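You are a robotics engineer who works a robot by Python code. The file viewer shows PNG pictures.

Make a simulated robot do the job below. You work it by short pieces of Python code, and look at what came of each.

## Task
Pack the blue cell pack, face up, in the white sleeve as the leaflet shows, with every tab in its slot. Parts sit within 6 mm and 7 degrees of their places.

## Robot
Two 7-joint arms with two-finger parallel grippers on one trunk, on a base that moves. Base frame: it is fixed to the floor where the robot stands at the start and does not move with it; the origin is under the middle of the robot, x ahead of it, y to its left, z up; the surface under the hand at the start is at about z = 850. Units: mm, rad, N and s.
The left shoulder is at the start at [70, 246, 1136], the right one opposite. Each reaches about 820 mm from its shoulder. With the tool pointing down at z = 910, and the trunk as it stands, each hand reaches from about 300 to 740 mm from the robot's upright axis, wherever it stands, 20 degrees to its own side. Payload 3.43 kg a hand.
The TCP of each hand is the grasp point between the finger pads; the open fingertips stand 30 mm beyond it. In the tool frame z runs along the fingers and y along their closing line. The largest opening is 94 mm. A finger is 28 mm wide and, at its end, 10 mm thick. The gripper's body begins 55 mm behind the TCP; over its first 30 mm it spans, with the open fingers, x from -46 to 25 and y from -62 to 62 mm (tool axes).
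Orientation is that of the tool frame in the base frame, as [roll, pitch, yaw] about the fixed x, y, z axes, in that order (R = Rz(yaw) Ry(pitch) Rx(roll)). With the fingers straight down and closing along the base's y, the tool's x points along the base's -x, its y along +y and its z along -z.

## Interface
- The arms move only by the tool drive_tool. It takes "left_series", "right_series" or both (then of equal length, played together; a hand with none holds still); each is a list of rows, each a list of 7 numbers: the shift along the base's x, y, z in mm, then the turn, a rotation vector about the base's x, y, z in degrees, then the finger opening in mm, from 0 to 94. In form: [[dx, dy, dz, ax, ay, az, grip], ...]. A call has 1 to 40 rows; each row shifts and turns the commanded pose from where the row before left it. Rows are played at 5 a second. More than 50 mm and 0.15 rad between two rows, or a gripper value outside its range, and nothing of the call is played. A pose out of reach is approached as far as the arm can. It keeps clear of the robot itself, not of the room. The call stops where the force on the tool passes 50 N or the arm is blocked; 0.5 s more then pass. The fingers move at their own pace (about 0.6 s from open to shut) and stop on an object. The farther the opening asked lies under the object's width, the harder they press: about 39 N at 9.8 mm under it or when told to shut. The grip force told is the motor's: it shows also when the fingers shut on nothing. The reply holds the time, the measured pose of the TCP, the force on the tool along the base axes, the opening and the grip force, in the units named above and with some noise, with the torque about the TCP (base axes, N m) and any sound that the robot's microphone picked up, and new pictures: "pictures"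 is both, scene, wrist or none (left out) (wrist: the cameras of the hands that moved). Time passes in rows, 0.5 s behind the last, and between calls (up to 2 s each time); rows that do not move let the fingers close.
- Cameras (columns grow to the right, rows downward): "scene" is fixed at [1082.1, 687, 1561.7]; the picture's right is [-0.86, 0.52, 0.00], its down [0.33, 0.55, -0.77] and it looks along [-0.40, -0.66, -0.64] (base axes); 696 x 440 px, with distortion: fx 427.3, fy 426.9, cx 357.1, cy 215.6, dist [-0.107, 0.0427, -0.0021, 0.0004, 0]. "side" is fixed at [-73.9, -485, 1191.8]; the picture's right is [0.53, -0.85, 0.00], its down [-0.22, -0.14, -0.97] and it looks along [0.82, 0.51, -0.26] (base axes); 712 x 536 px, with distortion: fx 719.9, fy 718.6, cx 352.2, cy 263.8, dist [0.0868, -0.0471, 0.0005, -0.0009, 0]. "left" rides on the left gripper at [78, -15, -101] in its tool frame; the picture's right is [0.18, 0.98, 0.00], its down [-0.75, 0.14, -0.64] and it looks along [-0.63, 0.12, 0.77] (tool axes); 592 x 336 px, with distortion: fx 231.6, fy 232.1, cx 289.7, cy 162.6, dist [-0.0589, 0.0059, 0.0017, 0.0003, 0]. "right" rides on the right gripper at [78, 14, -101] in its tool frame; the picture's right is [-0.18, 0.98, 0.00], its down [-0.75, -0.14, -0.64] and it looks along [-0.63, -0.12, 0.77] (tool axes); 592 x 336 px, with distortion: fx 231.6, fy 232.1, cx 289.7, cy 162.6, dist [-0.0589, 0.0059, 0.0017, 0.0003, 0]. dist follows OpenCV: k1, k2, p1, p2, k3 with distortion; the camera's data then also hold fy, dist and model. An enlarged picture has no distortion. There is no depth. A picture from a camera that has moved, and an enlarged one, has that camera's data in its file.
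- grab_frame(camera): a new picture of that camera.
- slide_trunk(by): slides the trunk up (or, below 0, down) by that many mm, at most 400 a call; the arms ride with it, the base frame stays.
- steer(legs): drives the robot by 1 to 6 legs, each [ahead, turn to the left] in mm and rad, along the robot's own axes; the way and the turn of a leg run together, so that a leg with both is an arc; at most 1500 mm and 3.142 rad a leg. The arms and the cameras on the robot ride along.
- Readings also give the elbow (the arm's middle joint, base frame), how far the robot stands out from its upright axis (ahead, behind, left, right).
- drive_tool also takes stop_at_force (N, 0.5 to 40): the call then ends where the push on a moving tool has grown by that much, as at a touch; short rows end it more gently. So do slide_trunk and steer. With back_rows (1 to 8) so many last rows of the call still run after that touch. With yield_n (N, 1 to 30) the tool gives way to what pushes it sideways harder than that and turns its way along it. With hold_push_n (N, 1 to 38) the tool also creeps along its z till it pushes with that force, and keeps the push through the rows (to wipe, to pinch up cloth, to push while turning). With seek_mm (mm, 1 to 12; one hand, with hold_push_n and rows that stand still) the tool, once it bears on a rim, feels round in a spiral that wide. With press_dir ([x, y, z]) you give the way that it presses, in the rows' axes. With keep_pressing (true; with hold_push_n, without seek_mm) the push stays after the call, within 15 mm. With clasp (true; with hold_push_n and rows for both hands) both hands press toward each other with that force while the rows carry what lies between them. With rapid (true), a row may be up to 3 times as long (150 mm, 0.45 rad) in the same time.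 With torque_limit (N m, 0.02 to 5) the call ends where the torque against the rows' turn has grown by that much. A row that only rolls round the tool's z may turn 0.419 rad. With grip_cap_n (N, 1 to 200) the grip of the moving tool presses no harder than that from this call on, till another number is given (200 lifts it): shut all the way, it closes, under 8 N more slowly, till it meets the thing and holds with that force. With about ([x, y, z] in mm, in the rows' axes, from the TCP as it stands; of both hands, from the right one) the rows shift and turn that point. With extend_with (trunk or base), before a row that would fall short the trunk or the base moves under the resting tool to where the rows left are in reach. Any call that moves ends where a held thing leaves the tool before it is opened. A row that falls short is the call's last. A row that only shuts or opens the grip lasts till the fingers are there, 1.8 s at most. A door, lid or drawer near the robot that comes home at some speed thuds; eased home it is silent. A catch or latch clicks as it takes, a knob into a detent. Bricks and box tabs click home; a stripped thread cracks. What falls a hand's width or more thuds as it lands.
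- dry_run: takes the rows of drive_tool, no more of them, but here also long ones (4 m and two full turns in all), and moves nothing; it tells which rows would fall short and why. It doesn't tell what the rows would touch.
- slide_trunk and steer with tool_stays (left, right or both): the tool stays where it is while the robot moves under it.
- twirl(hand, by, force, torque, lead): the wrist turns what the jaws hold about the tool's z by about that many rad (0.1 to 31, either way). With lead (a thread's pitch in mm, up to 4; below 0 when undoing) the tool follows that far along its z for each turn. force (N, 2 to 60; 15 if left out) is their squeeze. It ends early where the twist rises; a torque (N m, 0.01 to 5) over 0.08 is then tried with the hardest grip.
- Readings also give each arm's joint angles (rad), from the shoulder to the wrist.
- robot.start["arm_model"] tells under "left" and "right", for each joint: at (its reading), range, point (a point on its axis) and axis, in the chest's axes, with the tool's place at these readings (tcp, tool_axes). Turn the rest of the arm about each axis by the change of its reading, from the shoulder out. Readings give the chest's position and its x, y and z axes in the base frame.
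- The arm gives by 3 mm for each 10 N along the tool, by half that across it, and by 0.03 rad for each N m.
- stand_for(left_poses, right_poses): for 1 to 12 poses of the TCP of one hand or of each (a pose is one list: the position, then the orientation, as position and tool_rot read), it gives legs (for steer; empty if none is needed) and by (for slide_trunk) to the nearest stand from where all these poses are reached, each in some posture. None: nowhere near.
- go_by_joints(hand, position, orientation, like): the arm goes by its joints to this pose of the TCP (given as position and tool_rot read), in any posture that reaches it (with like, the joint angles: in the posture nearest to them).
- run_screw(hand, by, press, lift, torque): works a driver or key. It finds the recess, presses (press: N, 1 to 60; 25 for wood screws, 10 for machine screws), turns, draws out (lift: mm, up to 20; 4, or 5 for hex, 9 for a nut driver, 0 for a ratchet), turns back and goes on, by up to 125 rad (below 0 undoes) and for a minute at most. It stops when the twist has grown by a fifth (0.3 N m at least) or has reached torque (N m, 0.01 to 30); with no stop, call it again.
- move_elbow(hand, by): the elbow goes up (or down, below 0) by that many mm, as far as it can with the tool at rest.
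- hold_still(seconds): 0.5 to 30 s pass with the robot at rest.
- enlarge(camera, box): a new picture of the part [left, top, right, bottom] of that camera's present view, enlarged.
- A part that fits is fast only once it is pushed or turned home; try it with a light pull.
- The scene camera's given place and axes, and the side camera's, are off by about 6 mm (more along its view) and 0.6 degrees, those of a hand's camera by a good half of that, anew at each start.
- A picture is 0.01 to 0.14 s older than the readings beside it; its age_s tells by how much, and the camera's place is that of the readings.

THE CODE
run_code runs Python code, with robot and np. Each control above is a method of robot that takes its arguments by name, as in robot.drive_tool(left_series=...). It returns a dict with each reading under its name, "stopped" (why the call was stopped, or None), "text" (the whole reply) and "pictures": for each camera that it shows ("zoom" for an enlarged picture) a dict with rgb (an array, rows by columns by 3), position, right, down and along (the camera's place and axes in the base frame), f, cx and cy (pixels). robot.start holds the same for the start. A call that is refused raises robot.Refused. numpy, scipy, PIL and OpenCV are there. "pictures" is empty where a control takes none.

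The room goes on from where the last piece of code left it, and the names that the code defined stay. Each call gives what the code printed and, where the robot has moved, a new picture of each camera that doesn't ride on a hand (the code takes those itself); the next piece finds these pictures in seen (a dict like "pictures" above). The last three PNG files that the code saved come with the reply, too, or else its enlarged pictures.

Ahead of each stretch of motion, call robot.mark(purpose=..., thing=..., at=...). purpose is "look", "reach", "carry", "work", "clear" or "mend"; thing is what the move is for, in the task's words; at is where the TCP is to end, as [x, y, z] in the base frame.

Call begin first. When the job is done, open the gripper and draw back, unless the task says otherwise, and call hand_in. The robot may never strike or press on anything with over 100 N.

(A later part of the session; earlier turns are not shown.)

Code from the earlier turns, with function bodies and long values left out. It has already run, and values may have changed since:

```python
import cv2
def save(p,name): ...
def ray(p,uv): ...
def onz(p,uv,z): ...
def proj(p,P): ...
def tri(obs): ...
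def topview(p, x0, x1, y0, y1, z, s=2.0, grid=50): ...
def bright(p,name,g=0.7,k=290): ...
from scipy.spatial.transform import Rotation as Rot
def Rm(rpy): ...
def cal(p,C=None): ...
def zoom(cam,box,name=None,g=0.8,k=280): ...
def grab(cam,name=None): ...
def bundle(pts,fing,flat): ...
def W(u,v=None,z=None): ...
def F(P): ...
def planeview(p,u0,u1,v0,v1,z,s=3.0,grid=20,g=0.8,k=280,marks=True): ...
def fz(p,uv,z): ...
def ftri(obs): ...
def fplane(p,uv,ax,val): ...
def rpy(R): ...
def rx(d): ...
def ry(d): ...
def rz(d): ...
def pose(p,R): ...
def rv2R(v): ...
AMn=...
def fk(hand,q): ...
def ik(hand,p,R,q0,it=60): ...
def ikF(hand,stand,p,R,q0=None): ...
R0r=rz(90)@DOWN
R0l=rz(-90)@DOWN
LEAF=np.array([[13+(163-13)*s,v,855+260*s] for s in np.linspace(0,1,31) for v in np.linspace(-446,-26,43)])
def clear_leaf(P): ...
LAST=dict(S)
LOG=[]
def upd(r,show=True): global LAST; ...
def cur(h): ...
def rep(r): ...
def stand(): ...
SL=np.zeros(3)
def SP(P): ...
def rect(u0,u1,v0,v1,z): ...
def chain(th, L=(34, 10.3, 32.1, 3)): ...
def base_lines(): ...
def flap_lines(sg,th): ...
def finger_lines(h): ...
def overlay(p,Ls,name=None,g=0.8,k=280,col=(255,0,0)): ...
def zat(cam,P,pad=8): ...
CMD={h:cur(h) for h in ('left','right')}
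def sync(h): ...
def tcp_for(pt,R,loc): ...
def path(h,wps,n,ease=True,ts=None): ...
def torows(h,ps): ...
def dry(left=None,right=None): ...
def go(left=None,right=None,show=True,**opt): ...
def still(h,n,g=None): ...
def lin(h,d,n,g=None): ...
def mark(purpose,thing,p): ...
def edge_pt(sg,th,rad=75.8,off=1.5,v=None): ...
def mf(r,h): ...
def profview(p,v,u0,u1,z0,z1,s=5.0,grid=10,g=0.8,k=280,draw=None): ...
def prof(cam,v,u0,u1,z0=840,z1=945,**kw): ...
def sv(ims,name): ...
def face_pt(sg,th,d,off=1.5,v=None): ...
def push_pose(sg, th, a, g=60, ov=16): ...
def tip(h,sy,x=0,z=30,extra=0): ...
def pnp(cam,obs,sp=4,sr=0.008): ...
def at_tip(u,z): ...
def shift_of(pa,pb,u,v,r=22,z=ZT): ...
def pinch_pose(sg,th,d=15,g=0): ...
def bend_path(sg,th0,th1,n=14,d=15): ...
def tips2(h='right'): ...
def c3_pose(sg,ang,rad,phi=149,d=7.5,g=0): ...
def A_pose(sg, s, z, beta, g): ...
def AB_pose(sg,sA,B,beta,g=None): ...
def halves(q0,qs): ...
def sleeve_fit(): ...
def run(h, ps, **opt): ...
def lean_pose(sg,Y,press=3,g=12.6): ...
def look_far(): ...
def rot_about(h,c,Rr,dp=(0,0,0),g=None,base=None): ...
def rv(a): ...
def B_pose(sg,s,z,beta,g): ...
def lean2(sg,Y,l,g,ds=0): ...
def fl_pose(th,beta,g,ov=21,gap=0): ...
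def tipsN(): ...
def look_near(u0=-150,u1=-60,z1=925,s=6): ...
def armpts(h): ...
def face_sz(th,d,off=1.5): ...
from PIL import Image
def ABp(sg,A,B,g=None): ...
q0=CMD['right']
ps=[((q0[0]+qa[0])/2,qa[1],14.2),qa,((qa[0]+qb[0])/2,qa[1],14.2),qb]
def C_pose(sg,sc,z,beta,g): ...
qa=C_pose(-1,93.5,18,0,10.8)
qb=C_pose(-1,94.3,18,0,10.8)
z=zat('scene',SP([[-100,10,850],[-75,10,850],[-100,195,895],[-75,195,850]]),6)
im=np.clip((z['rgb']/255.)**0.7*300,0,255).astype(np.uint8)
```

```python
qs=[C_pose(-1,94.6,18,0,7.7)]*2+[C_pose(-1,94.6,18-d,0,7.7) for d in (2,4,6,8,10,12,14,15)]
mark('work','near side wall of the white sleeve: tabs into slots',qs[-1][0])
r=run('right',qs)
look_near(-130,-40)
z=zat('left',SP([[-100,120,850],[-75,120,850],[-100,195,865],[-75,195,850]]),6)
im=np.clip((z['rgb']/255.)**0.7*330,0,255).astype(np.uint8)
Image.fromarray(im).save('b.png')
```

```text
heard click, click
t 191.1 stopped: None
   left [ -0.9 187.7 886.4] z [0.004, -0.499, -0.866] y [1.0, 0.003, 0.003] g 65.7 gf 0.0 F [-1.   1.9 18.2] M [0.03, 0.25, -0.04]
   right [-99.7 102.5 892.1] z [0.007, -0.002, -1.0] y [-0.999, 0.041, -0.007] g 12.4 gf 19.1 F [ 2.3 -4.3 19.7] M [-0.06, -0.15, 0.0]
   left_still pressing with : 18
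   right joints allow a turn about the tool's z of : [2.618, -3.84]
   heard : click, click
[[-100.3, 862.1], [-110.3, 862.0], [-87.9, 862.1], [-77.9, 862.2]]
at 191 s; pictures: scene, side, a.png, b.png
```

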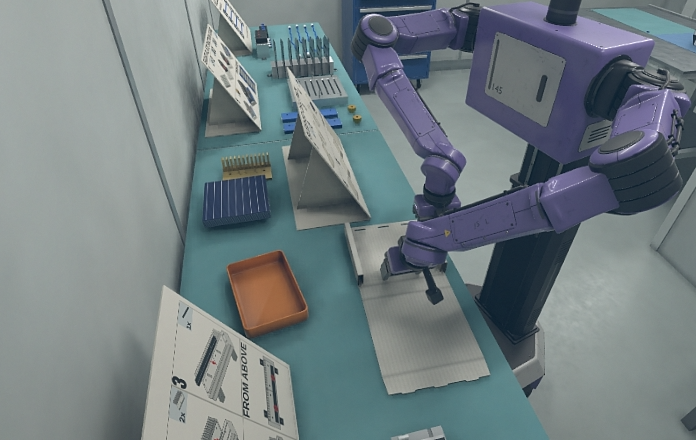

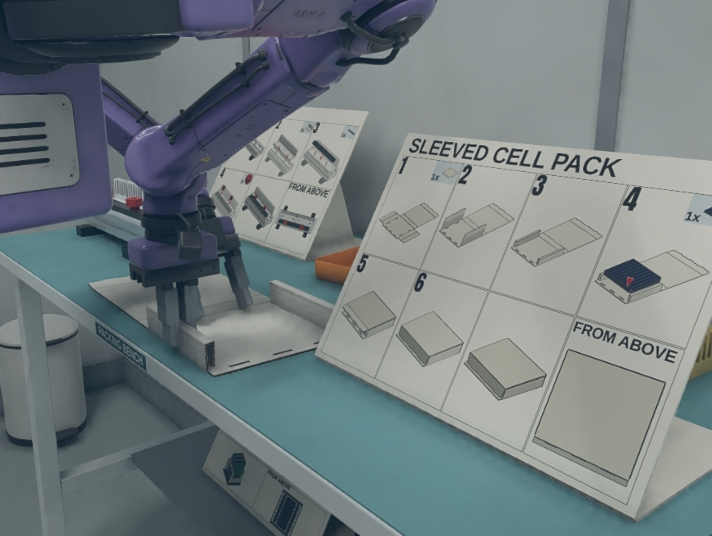

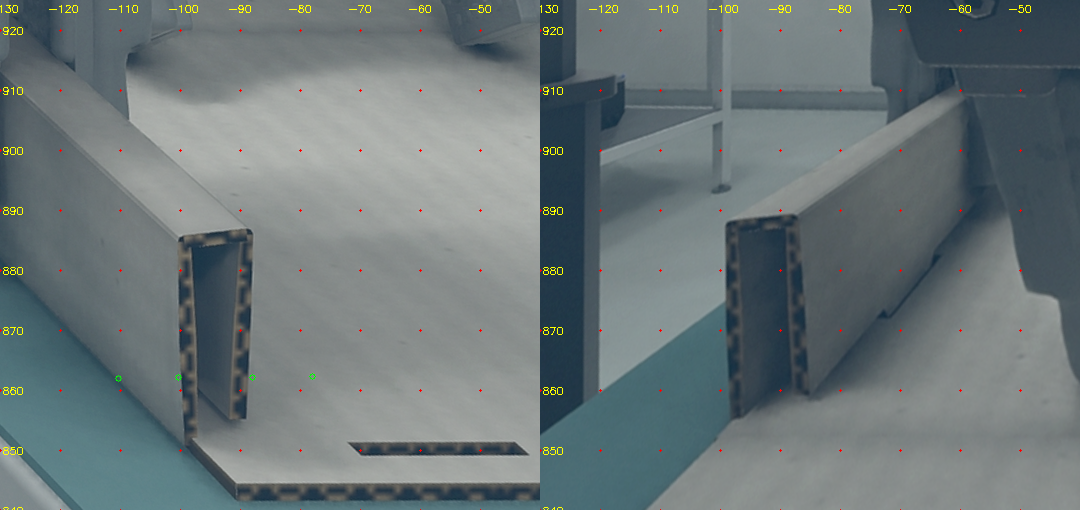

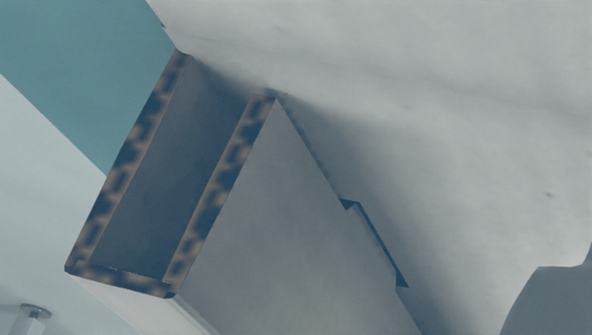

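```python
qs=[C_pose(-1,94.2-0.15*d,3-d,0,7.7) for d in (2,4,6,7)]
mark('work','near side wall of the white sleeve: tabs into slots',qs[-1][0])
r=run('right',qs)
look_near(-130,-40)
z=zat('left',SP([[-100,120,850],[-75,120,850],[-100,195,865],[-75,195,850]]),6)
im=np.clip((z['rgb']/255.)**0.7*330,0,255).astype(np.uint8)
Image.fromarray(im).save('b.png')
```

```text
t 192.1 stopped: None
   left [ -1.  187.7 886.4] z [0.006, -0.499, -0.866] y [1.0, 0.004, 0.005] g 65.7 gf 0.1 F [ 0.8  2.2 17.4] M [0.01, 0.29, -0.08]
   right [-100.1  102.7  890.9] z [0.004, 0.002, -1.0] y [-0.999, 0.042, -0.004] g 12.4 gf 18.9 F [ 0.  -3.3 31.2] M [-0.04, -0.03, 0.01]
   left_still pressing with : 18
   right joints allow a turn about the tool's z of : [2.618, -3.84]
[[-100.8, 860.9], [-110.8, 860.8], [-88.4, 860.9], [-78.4, 861.0]]
at 192 s; pictures: scene, side, a.png, b.png
```

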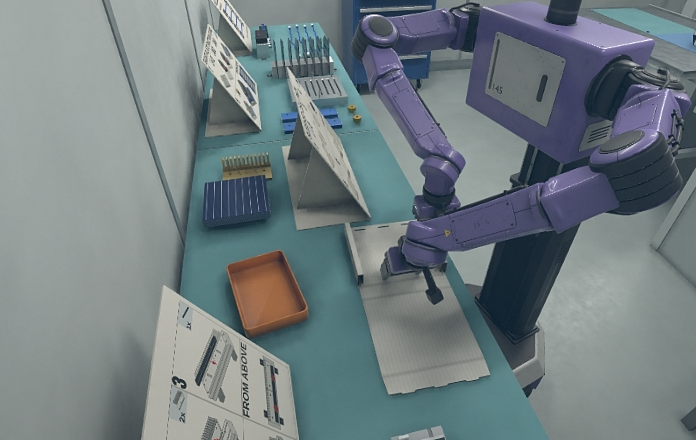

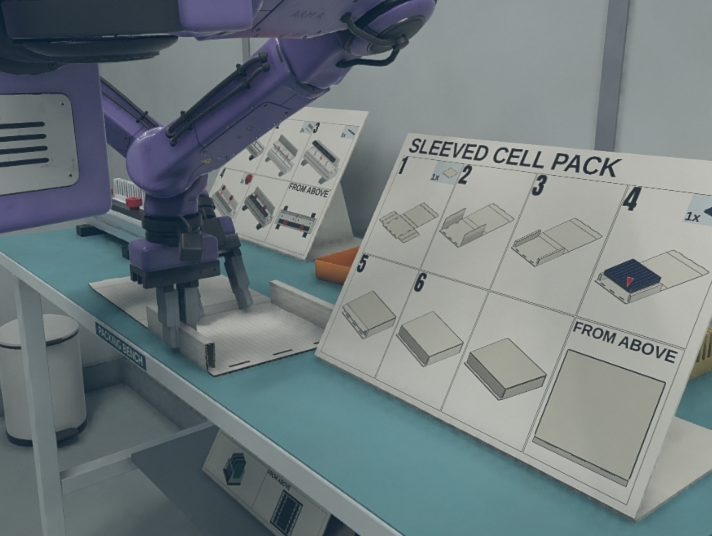

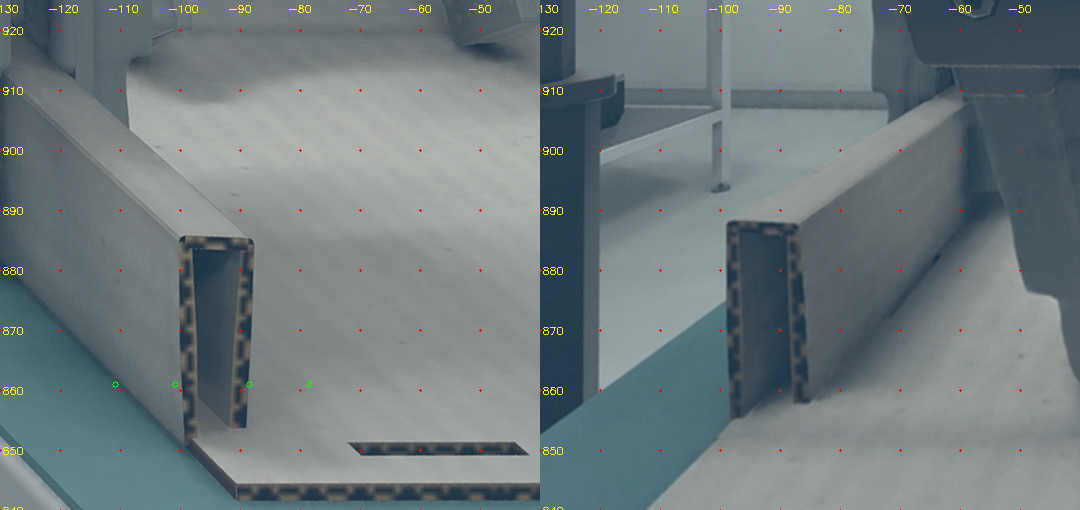

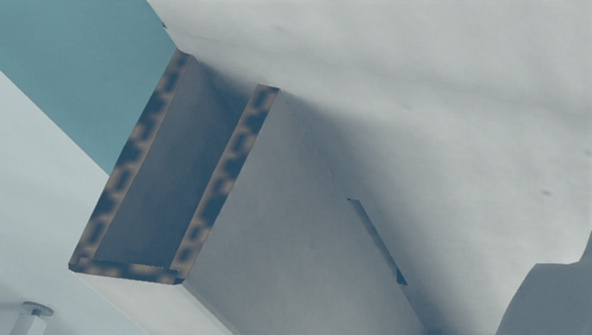

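```python
qs=[C_pose(-1,92.8,-4,-1.3,7.7),C_pose(-1,92.2,-3.5,-2.6,7.7),C_pose(-1,91.8,-3,-3.8,7.7),C_pose(-1,92,1,-3.8,7.7),C_pose(-1,92.4,5,-3.5,7.7),C_pose(-1,92.8,8,-3,7.7)]
mark('work','near side wall of the white sleeve',qs[-1][0])
r=run('right',qs)
look_near(-130,-40); import shutil; shutil.copy('a.png','b.png')
qs=[C_pose(-1,93.3,10,-2,13),C_pose(-1,93.8,12,-1,19),C_pose(-1,94,15,0,25)]
mark('clear','near side wall of the white sleeve',qs[-1][0])
r=run('right',qs)
look_near(-130,-40)
```

```text
t 193.8 stopped: None
   left [ -0.8 187.9 886.4] z [0.004, -0.505, -0.863] y [1.0, 0.004, 0.002] g 65.7 gf 0.0 F [-2.8 -2.1 17.5] M [-0.12, 0.21, 0.04]
   right [-98.1 103.3 890. ] z [-0.051, 0.007, -0.999] y [-0.998, 0.041, 0.052] g 12.8 gf 20.8 F [-3.7  4.6  0.4] M [-0.07, -0.12, -0.01]
   left_still pressing with : 18
   right joints allow a turn about the tool's z of : [2.793, -3.84]
[[-100.7, 860.4], [-110.7, 860.9], [-87.9, 859.7], [-77.9, 859.2]]
t 194.9 stopped: None
   left [ -0.8 187.9 886.4] z [0.004, -0.505, -0.863] y [1.0, 0.004, 0.002] g 65.7 gf 0.1 F [-3.7 -0.1 18.6] M [-0.08, 0.25, 0.0]
   right [-99.4 102.5 897.2] z [0.0, -0.003, -1.0] y [-0.999, 0.042, -0.001] g 24.9 gf 0.1 F [0.2 0.3 0.1] M [-0.03, 0.03, 0.02]
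   left_still pressing with : 18
   right joints allow a turn about the tool's z of : [2.618, -3.84]
[[-106.5, 867.2], [-116.5, 867.2], [-81.6, 867.2], [-71.6, 867.2]]
at 195 s; pictures: scene, side, b.png, a.png
```

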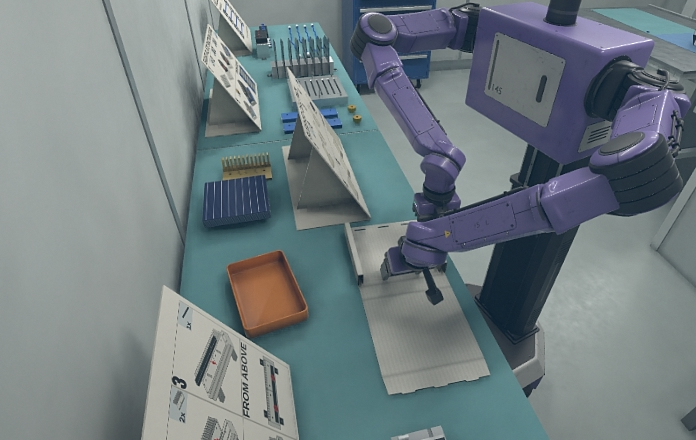

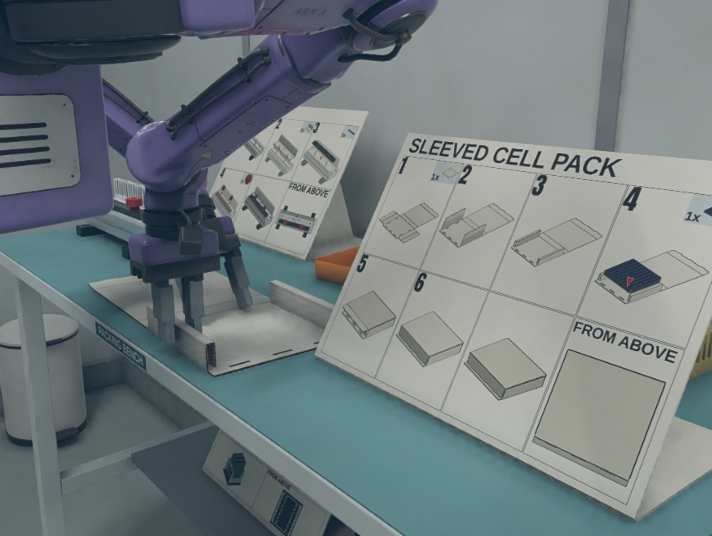

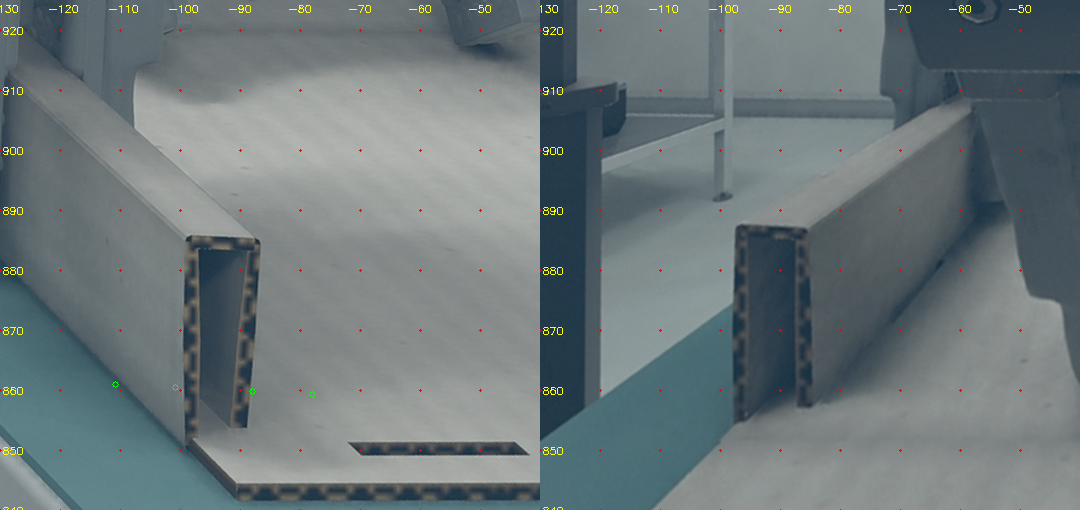

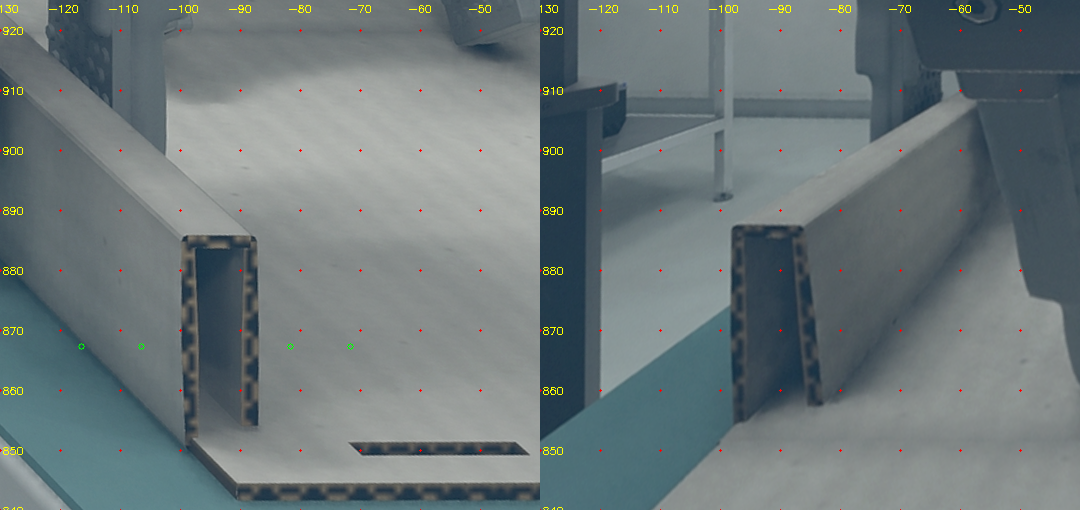

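```python
print(stand()); print(LAST['text'][:3000])
print(robot.start['arm_model']['right'])
```

```text
(np.float64(-423.5243814411794), np.float64(-29.891776877033546), np.float64(14.551999654571157), 1249.8)
time_s: 194.9
left_position: [655.2, 197.6, 886.4]
left_tool_rot: [3.139, 0.529, 1.249]
left_ft_force: [-3.5, 1.1, 18.6]
left_still pressing with: 18
left_moment: [0.0, 0.26, 0.0]
left_gripper_width: 65.7
left_grasp_force: 0.1
left_joint angles: [1.703, 0.59, 0.796, 1.642, -0.593, -0.719, -1.19]
left_elbow: [534.7, 499.2, 1260.1]
right_position: [534.5, 148.2, 897.2]
right_tool_rot: [-3.141, -0.003, -1.938]
right_ft_force: [0.3, 0.2, 0.1]
right_moment: [-0.02, 0.04, 0.02]
right_gripper_width: 24.9
right_grasp_force: 0.1
right_joint angles: [1.667, 0.075, 1.019, 1.803, -1.267, -1.201, 0.761]
right_elbow: [525.6, -137.0, 1263.3]
right joints allow a turn about the tool's z of: [2.618, -3.84]
trunk travel left (down, up): [-829.0, 11.0]
robot x, y, heading: [185.1, 126.2, -0.071]
stands out: [549.0, 272.0, 469.0, 316.0]
chest position: [181.2, 131.8, 1249.8]
chest axes: [[0.9973, -0.0733, 0.0021], [0.0733, 0.9973, 0.0003], [-0.0021, -0.0002, 1.0]]
{'at': [2.96008, 0.59812, 0.69516, 1.94255, -0.02164, -1.77919, 1.32872], 'range': [[-1.15192, 2.96706], [-0.40143, 2.56563], [-2.56563, 2.56563], [0.03491, 2.51327], [-2.86234, 2.86234], [-2.86234, 2.86234], [-3.00197, 3.00197]], 'point': [[69.9, -177.1, 0.1], [69.9, -246.3, 0.1], [82.8, -295.2, 70.7], [137.4, -393.6, 241.8], [226.3, -328.8, 256.6], [387.9, -170.1, 235.2], [387.9, -170.0, 180.2]], 'axis': [[0.0, -1.0, 0.0], [0.9836, 0.0, -0.1804], [0.1491, -0.563, 0.8129], [-0.552, 0.6347, 0.5409], [0.7102, 0.6977, -0.0939], [0.8413, -0.2067, -0.4996], [0.0009, 0.0007, -1.0]], 'slides': [False, False, False, False, False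, False, False], 'tcp': [388.0, -169.9, 45.2], 'tool_axes': [[-1.0, -0.0007, -0.0009], [-0.0007, 1.0, 0.0007], [0.0009, 0.0007, -1.0]]}
at 195 s; pictures: none, as the robot has not moved
```

```python
def ik_el(hand,st,p,R,q0,ez=None,it=80):
    # ik with a wish for the elbow's height (None: as high as it goes)
    u,v,hd,zc=st; Rs=rz(hd); c=np.array([u,v,zc]); pp=Rs.T@(np.array(p,float)-c); RR=Rs.T@R
    q=np.array(q0,float); rg=AMn[hand]['rg']
    for k in range(it):
        t,Rc,P,A=fk(hand,q)
        e=np.r_[(pp-t)/300,cv2.Rodrigues(RR@Rc.T)[0].ravel()]
        J=np.vstack([np.cross(A,t-P).T/300,A.T]); Ji=J.T@np.linalg.inv(J@J.T+1e-4*np.eye(6)); dq=Ji@e
        if k<it-8:
            Je=np.zeros(7); Je[:3]=np.cross(A[:3],P[3]-P[:3])[:,2]/300
            d=1 if ez is None else np.clip((ez-zc-P[3][2])/100,-1,1)
            dq+=(np.eye(7)-Ji@J)@(0.5*Je*d)
        n=np.abs(dq).max()
        if n>0.3: dq*=0.3/n
        q=np.clip(q+dq,rg[:,0]+0.03,rg[:,1]-0.03)
    t,Rc,P,A=fk(hand,q); err=np.linalg.norm(pp-t)+300*np.linalg.norm(cv2.Rodrigues(RR@Rc.T)[0])
    return q,err,P@Rs.T+c
np.set_printoptions(precision=2,suppress=True)
PC=np.array([348.6,-148.,881.5])
pl=np.array([348.6,-51,903.]); pr=np.array([348.6,-245,903.])
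for st in [(-235,-20,0,1255),(-235,-20,-10,1255),(-235,-60,-10,1255),(-235,-100,0,1255),(-260,-20,-5,1255),(-235,30,-15,1255)]:
    ql,el,Pl,ml=ikF('left',st,pl,R0l,LAST['left_joint angles'])
    qr,er,Pr,mr=ikF('right',st,pr,R0r,LAST['right_joint angles'])
    print(st,'L',round(el,1),round(ml,2),ql,round(clear_leaf(Pl)),'R',round(er,1),round(mr,2),qr,round(clear_leaf(Pr)),Pr[3])
    for ez in (1250,1280,1310,None):
        q,e,P=ik_el('right',st,pr,R0r,qr,ez); print('     ',ez,round(e,1),q,P[3],round(clear_leaf(P)))
print([(round(l['time_s']),l['right_elbow'][2],l['right_position'][2],l['chest position'][2]) for l in LOG[::4]])
```

```text
(-235, -20, 0, 1255) L 0.0 0.23 [ 1.51 -0.17  0.95  0.71 -0.74 -1.34 -0.39] 124 R 0.0 0.98 [ 1.57  0.58  1.07  1.26 -1.04 -1.29 -0.56] 82 [  91.84 -402.22 1241.67]
      1250 0.0 [ 1.61  0.56  1.    1.26 -1.   -1.25 -0.58] [  94.29 -398.07 1250.  ] 88
      1280 0.0 [ 1.74  0.46  0.75  1.26 -0.83 -1.1  -0.68] [ 102.87 -376.97 1279.95] 106
      1310 0.0 [ 1.86  0.31  0.48  1.26 -0.56 -0.94 -0.85] [ 110.55 -342.44 1308.85] 121
      None 0.0 [ 1.95 -0.03  0.02  1.26  0.2  -0.79 -1.32] [ 114.84 -255.94 1333.82] 130
(-235, -20, -10, 1255) L 0.0 0.44 [ 1.74  0.04  0.66  1.1  -0.59 -1.07 -0.37] 146 R 0.0 0.66 [ 1.48  0.26  1.18  0.96 -1.   -1.39 -0.67] 60 [  62.96 -370.98 1216.64]
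      1250 0.0 [ 1.62  0.17  0.85  0.96 -0.73 -1.22 -0.78] [  71.56 -351.96 1249.72] 83
      1280 0.0 [ 1.73  0.04  0.53  0.96 -0.39 -1.08 -0.94] [  77.6  -320.77 1276.23] 100
      1310 0.0 [ 1.79 -0.11  0.25  0.96 -0.03 -1.   -1.12] [  79.73 -286.35 1289.87] 106
      None 0.0 [ 1.81 -0.22  0.06  0.96  0.25 -0.99 -1.25] [  79.23 -260.44 1292.9 ] 107
(-235, -60, -10, 1255) L 0.0 0.51 [ 1.81  0.11  0.59  1.22 -0.58 -0.99 -0.44] 147 R 0.0 0.58 [ 1.46  0.18  1.19  0.93 -1.01 -1.41 -0.6 ] 60 [  69.49 -388.03 1212.96]
      1250 0.0 [ 1.62  0.08  0.83  0.93 -0.7  -1.22 -0.73] [  77.41 -366.21 1249.57] 86
      1280 0.0 [ 1.73 -0.06  0.51  0.93 -0.34 -1.08 -0.9 ] [  80.74 -334.03 1274.87] 100
      1310 0.0 [ 1.78 -0.19  0.24  0.93  0.01 -1.02 -1.06] [  80.08 -301.88 1286.43] 105
      None 0.0 [ 1.8  -0.29  0.07  0.93  0.26 -1.   -1.17] [  78.01 -279.96 1288.74] 105
(-235, -100, 0, 1255) L 0.0 0.41 [ 1.69  0.01  0.74  1.02 -0.63 -1.14 -0.5 ] 130 R 0.0 0.8 [ 1.55  0.4   1.1   1.21 -1.04 -1.32 -0.43] 86 [ 111.15 -435.43 1234.78]
      1250 0.0 [ 1.61  0.37  0.99  1.21 -0.96 -1.25 -0.47] [ 114.35 -427.28 1250.  ] 96
      1280 0.0 [ 1.73  0.27  0.75  1.21 -0.76 -1.09 -0.58] [ 119.11 -403.59 1279.91] 113
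      1310 0.0 [ 1.84  0.11  0.48  1.21 -0.46 -0.94 -0.76] [ 120.42 -365.75 1307.73] 124
      None 0.0 [ 1.93 -0.18  0.07  1.21  0.21 -0.83 -1.15] [ 111.9  -292.78 1326.34] 128
(-260, -20, -5, 1255) L 0.0 0.3 [ 1.55 -0.1   0.83  0.71 -0.62 -1.3  -0.44] 121 R 0.0 0.74 [ 1.48  0.33  1.16  0.94 -0.98 -1.38 -0.69] 61 [  61.24 -365.09 1218.5 ]
      1250 0.0 [ 1.62  0.25  0.83  0.94 -0.71 -1.22 -0.8 ] [  69.33 -346.23 1249.56] 83
      1280 0.0 [ 1.73  0.11  0.49  0.94 -0.35 -1.08 -0.97] [  75.21 -314.8  1275.05] 99
      1310 0.0 [ 1.78 -0.03  0.22  0.94 -0.   -1.02 -1.13] [  77.18 -282.24 1287.16] 104
      None 0.0 [ 1.79 -0.13  0.04  0.94  0.25 -1.   -1.25] [  76.82 -258.98 1289.71] 105
(-235, 30, -15, 1255) L 0.0 0.43 [ 1.74  0.03  0.65  1.07 -0.57 -1.07 -0.31] 152 R 0.0 0.56 [ 1.43  0.16  1.22  0.75 -0.98 -1.44 -0.83] 49 [  40.2  -317.68 1204.17]
      1250 0.0 [ 1.62  0.02  0.65  0.75 -0.44 -1.22 -1.02] [  52.55 -289.56 1245.07] 77
      1280 0.0 [ 1.68 -0.1   0.32  0.75 -0.07 -1.14 -1.16] [  57.37 -262.94 1259.2 ] 88
      1310 0.0 [ 1.7  -0.18  0.14  0.75  0.16 -1.12 -1.25] [  58.96 -246.05 1262.9 ] 90
      None 0.0 [ 1.7  -0.22  0.05  0.75  0.28 -1.11 -1.29] [  59.41 -237.35 1263.5 ] 91
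[(2, 1493.7, 1295.1, 1252.0), (16, 1287.1, 930.8, 1250.2), (28, 1193.4, 883.9, 1250.7), (36, 1191.8, 884.3, 1251.2), (44, 1223.3, 909.9, 1250.5), (49, 1205.1, 882.5, 1250.2), (61, 1257.2, 891.0, 1251.5), (69, 1243.9, 888.0, 1249.7), (79, 1244.4, 884.4, 1249.9), (90, 1227.9, 890.7, 1250.9), (99, 1267.8, 886.4, 1246.0), (105, 1239.8, 896.5, 1246.2), (111, 1253.9, 888.0, 1244.4), (118, 1243.7, 893.3, 1247.0), (124, 1256.4, 920.0, 1249.7), (133, 1249.7, 912.2, 1250.2), (141, 1247.4, 896.3, 1249.7), (148, 1285.3, 887.0, 1247.5), (154, 1261.4, 917.4, 1248.9), (164, 1194.8, 911.7, 1249.8), (174, 1270.2, 893.5, 1249.8), (187, 1261.6, 896.1, 1248.9), (192, 1257.1, 890.9, 1251.2)]
at 195 s; pictures: none, as the robot has not moved
```

```python
st=stand(); Rs=rz(st[2]); c=np.array([st[0],st[1],0])
z=zoom('scene',[430,100,640,400])
Ls=[[c+[0,0,300],c+[0,0,1100]]]
for zz in (450,850):
    for a in (50,100):
        Ls.append([c+Rs@np.array([x*a,y*a,0])+[0,0,zz] for x,y in ((1,1),(1,-1),(-1,-1),(-1,1),(1,1))])
im=overlay(z,Ls,None,0.6,300)
Image.fromarray(im).resize((im.shape[1]*2,im.shape[0]*2)).save('a.png')
r=robot.stand_for(left_poses=[pose(pl,R0l),pose(pl+[0,0,120],R0l)],right_poses=[pose(pr,R0r),pose(pr+[0,0,120],R0r)]); print(r['text'])
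```

```text
legs: [[0.0, -0.588], [270.4, 0.0], [0.0, 0.326]]
by: 0.0
at 195 s; pictures: scene, side, a.png
```

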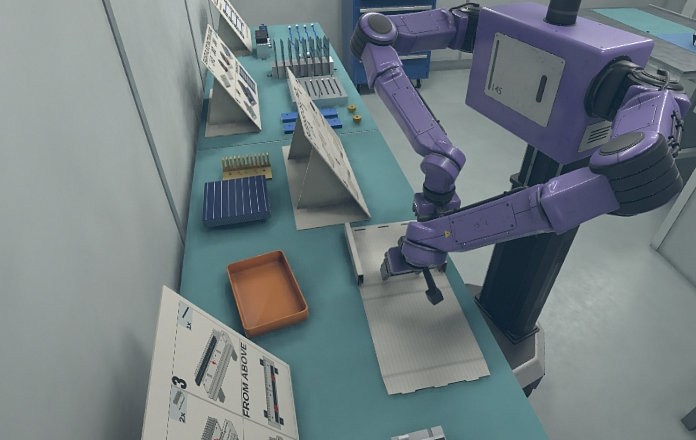

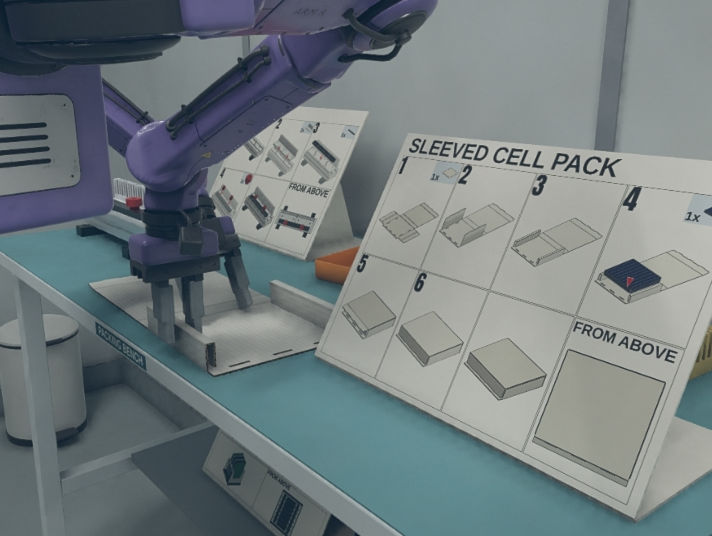

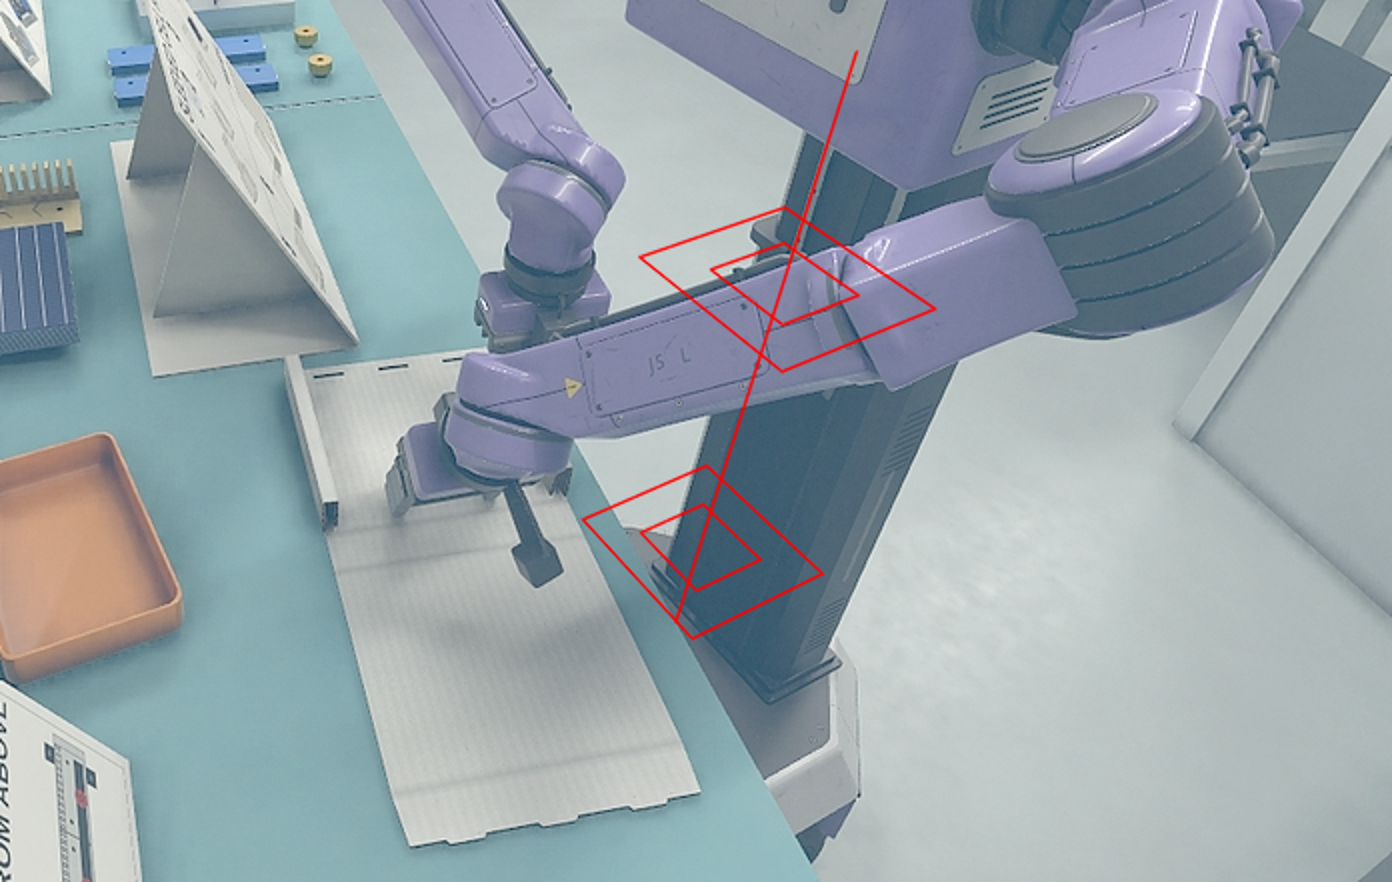

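```python
def arc_end(st,d,t):
    h=np.radians(st[2]); ch=d*np.sinc(t/2/np.pi)
    return (st[0]+ch*np.cos(h+t/2),st[1]+ch*np.sin(h+t/2),st[2]+np.degrees(t),st[3])
def xfer(q,s_from,s_to):
    Rt=rz(s_to[2]-s_from[2]); return (Rt@(np.array(q[0],float)-[s_from[0],s_from[1],0])+[s_to[0],s_to[1],0],Rt@q[1],q[2])
def handpts(q,h):
    p,R,g=q; L=[]
    for x in (-14,14):
        for y in (-g/2-12,g/2+12):
            for z in (30,0,-30,-55): L.append([x,y,z])
    for x in (-46,-10,25):
        for y in (-62,0,62):
            for z in (-55,-85,-110): L.append([x,y,z])
    for x in (60,100):
        for y in (-35,35):
            for z in (-85,-130): L.append([x,y,z])
    return p+np.array(L)@R.T
def leafgap(qs,h): return [int(np.linalg.norm(handpts(q,h)[:,None]-LEAF[None],axis=2).min()) for q in qs]
st0=stand(); LEG=[195,np.radians(-17)]; st1=arc_end(st0,*LEG); print(st1,LEAF.shape)
UO=-15; GC=80
PL=np.array([348.6+UO,-51,904.]); PR=np.array([348.6+UO,-245,904.])
upL=(PL+[-10,14,290],R0l,GC); upR=(PR+[-10,-14,290],R0r,GC)
cL=xfer(upL,st1,st0); cR=xfer(upR,st1,st0); print(cL[0],cR[0])
l0,r0=CMD['left'],CMD['right']
psl=path('left',[(l0[0]+[0,6,50],rx(-26)@R0l,68),(np.array([40,170,1085]),rz(6)@rx(-10)@R0l,75),cL],18,ts=[0,1,3,5])
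psr=path('right',[(r0[0]+[0,0,48],r0[1],42),(np.array([-30,10,1110]),rz(6)@R0r,70),cR],18,ts=[0,1,3,5])
print(leafgap(psl,'left')); print(leafgap(psr,'right'))
print([int(np.linalg.norm(handpts(a,'l')[:,None]-handpts(b,'r')[None],axis=2).min()) for a,b in zip(psl,psr)])
print(max(np.linalg.norm(x[:3]) for x in torows('right',psr)))
dl=[xfer((PL+[0,14,z],R0l,GC),st1,st0) for z in (200,100,0)]+[xfer((PL,R0l,GC),st1,st0)]
dr=[xfer((PR+[0,-14,z],R0r,GC),st1,st0) for z in (200,100,0)]+[xfer((PR,R0r,GC),st1,st0)]
dry(psl+dl,psr+dr)
```

```text
(np.float64(-230.3217015906412), np.float64(-9.408058965821741), np.float64(-2.4480003454288433), 1249.8) (1333, 3)
[ 114.26  105.67 1194.  ] [ 179.17 -106.63 1194.  ]
[189, 190, 192, 193, 194, 194, 194, 192, 188, 182, 176, 172, 169, 161, 153, 148, 144, 142]
[137, 139, 143, 146, 150, 150, 145, 137, 127, 115, 103, 86, 66, 43, 34, 46, 64, 57]
[41, 42, 42, 42, 40, 39, 44, 54, 65, 73, 79, 85, 92, 101, 113, 118, 124, 129]
43.45295305444036
every row is in reach
at 195 s; pictures: scene, side
```

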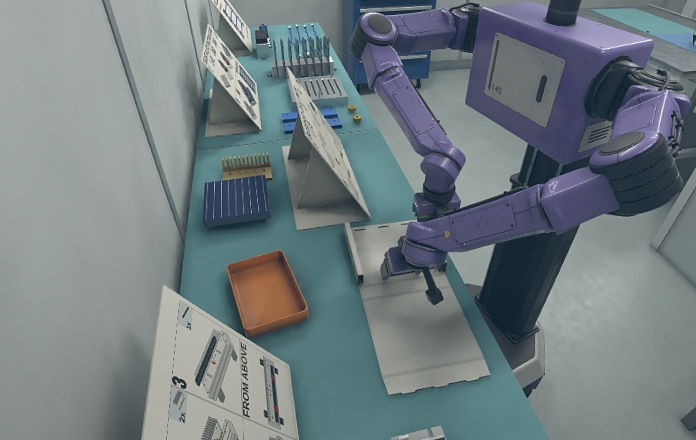

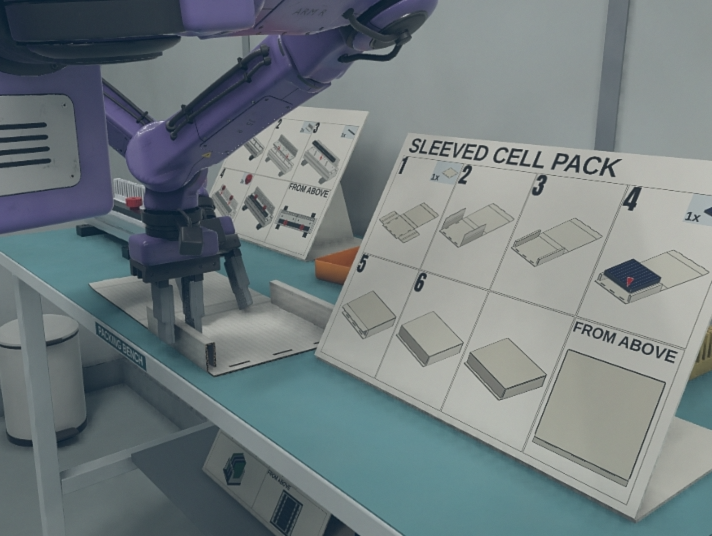

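```python
upL=(PL+[-10,14,300],R0l,GC); upR=(PR+[-10,-14,300],R0r,GC)
cL=xfer(upL,st1,st0); cR=xfer(upR,st1,st0)
psl=path('left',[(l0[0]+[0,8,60],rx(-27)@R0l,68),(np.array([30,175,1130]),rz(6)@rx(-12)@R0l,75),cL],18,ts=[0,1,3,5])
psr=path('right',[(r0[0]+[0,0,52],r0[1],42),(np.array([-35,20,1145]),rz(6)@R0r,70),cR],18,ts=[0,1,3,5])
print(leafgap(psr,'right'),max(np.linalg.norm(x[:3]) for x in torows('right',psr)))
print([int(np.linalg.norm(handpts(a,'l')[:,None]-handpts(b,'r')[None],axis=2).min()) for a,b in zip(psl,psr)])
assert min(leafgap(psr,'right'))>50
mark('reach','blue cell pack',PR)
r=go(left=psl,right=psr)
print(LAST['left_elbow'],LAST['right_elbow'],LAST['left_joint angles'],LAST['right_joint angles'],stand())
zz=zoom('scene',[295,205,515,405],'a.png')
sv([prof('scene',191,60,130,840,910,s=6),prof('scene',191,-130,-60,840,910,s=6),prof('side',16,-130,-60,840,910,s=6)],'b.png')
x=sleeve_fit()
```

```text
[137, 140, 144, 147, 151, 155, 155, 153, 148, 139, 125, 106, 83, 61, 53, 60, 73, 65] 47.96939523848201
[42, 43, 45, 45, 44, 43, 46, 53, 60, 68, 74, 81, 89, 100, 111, 117, 124, 130]
t 199.9 stopped: None
   left [ 113.06  106.37 1195.1 ] z [-0.007, 0.004, -1.0] y [0.958, 0.286, -0.006] g 79.1 gf 0.0 F [ 0.85 -0.35  0.6 ] M [0.01, -0.02, 0.01]
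   right [ 177.55 -104.79 1205.3 ] z [0.002, -0.001, -1.0] y [-0.959, -0.284, -0.002] g 78.8 gf 0.0 F [-0.28 -0.1   0.4 ] M [-0.01, 0.04, 0.02]
   left joints allow a turn about the tool's z of : [3.665, -1.745]
   right joints allow a turn about the tool's z of : [4.363, -3.316]
   err left [-1.2   0.69 -8.9 ] [ 0.24  0.41 -0.37]
   err right [-1.61  1.83  1.3 ] [-0.03 -0.1  -0.51]
[495.2, 313.5, 1425.1] [438.8, -301.0, 1351.2] [2.297, -0.079, 0.777, 1.08, -0.017, -1.66, -0.304] [2.04, 0.7, 1.3, 1.396, -0.539, -2.058, -0.25] (np.float64(-423.5243814411794), np.float64(-29.891776877033546), np.float64(14.551999654571157), 1249.4)
    85 445 9.0 -4.0 0.93
    -85 445 9.0 2.3 0.94
    -52 14 -7.7 2.7 0.93
    -15 14 -7.7 1.0 0.95
SL [-8.27, -0.15, -2.23]
at 200 s; pictures: scene, side, a.png, b.png
```

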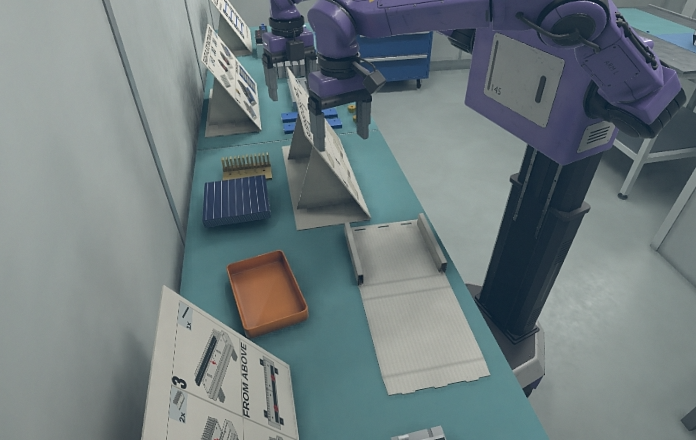

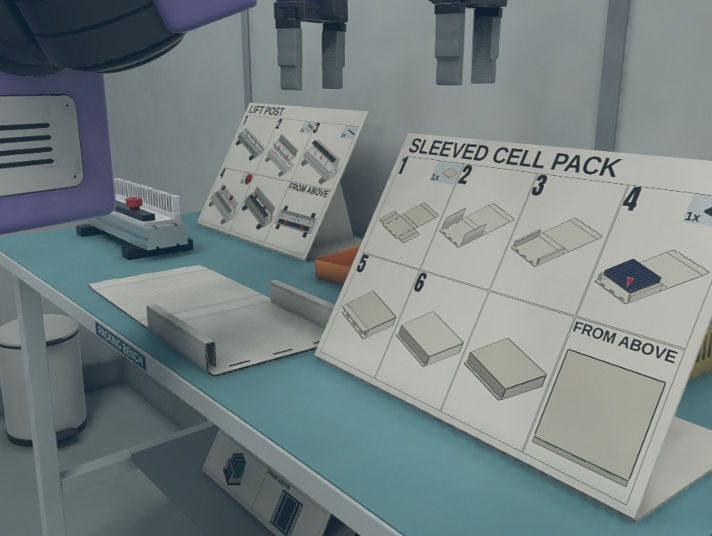

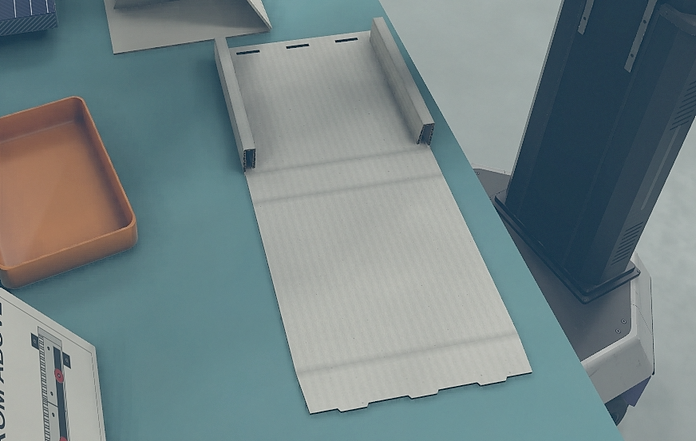

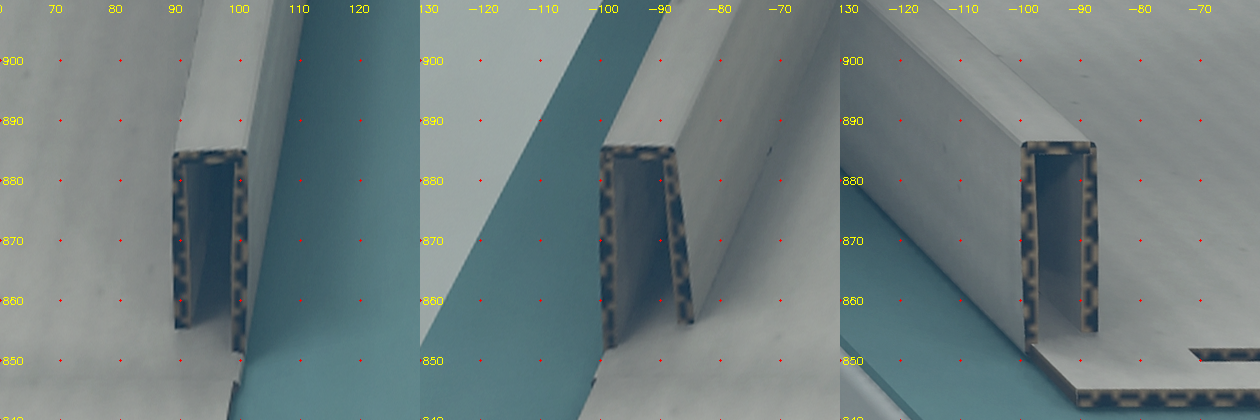

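```python
SL[:]=x
CMD['left']=(CMD['left'][0]+[0,0,-9.8],CMD['left'][1],CMD['left'][2])
mark('reach','blue cell pack',PR)
sA=stand()
r=upd(robot.steer(legs=[[195.0,float(np.radians(-17))]]))
sB=stand(); print(sA,sB)
for h in ('left','right'):
    CMD[h]=xfer(CMD[h],sA,sB); print(h,cur(h)[0]-CMD[h][0],np.degrees(Rot.from_matrix(cur(h)[1]@CMD[h][1].T).as_rotvec()))
def box_lines(c,R,sz=(166,166,24)):
    a,b,h=np.array(sz)/2; Ls=[]
    for z in (-h,h): Ls.append([c+R@np.array([x*a,y*b,z]) for x,y in ((1,1),(1,-1),(-1,-1),(-1,1),(1,1))])
    for x,y in ((1,1),(1,-1),(-1,-1),(-1,1)): Ls.append([c+R@np.array([x*a,y*b,z]) for z in (-h,h)])
    return Ls
BL=box_lines(PC,np.eye(3))
ims=[overlay(zat(c,np.vstack(BL),12),BL,None,0.7,300) for c in ('left','right')]
Image.fromarray(np.vstack(ims)).resize((1184,1344)).save('a.png')
overlay(zat('scene',np.vstack(BL),12),BL,'b.png',0.6,300);
```

```text
t 202.3 stopped: None
   left [ 321.41  -36.59 1197.8 ] z [-0.004, 0.006, -1.0] y [1.0, -0.006, -0.004] g 79.1 gf 0.0 F [-0.54 -0.29  0.3 ] M [-0.02, -0.01, 0.01]
   right [ 320.98 -257.7  1203.6 ] z [0.003, -0.002, -1.0] y [-1.0, 0.006, -0.003] g 78.8 gf 0.1 F [-0.    0.32  0.6 ] M [-0.02, -0.01, -0.01]
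(np.float64(-423.5243814411794), np.float64(-29.891776877033546), np.float64(14.551999654571157), 1249.4) (np.float64(-231.5549204098266), np.float64(-6.155390645513189), np.float64(-2.694029978866621), 1249.8)
left [-0.84 -0.47  3.6 ] [ 0.34  0.2  -0.09]
right [-0.31  0.42 -0.4 ] [-0.12 -0.15 -0.11]
at 202 s; pictures: scene, side, a.png, b.png
```

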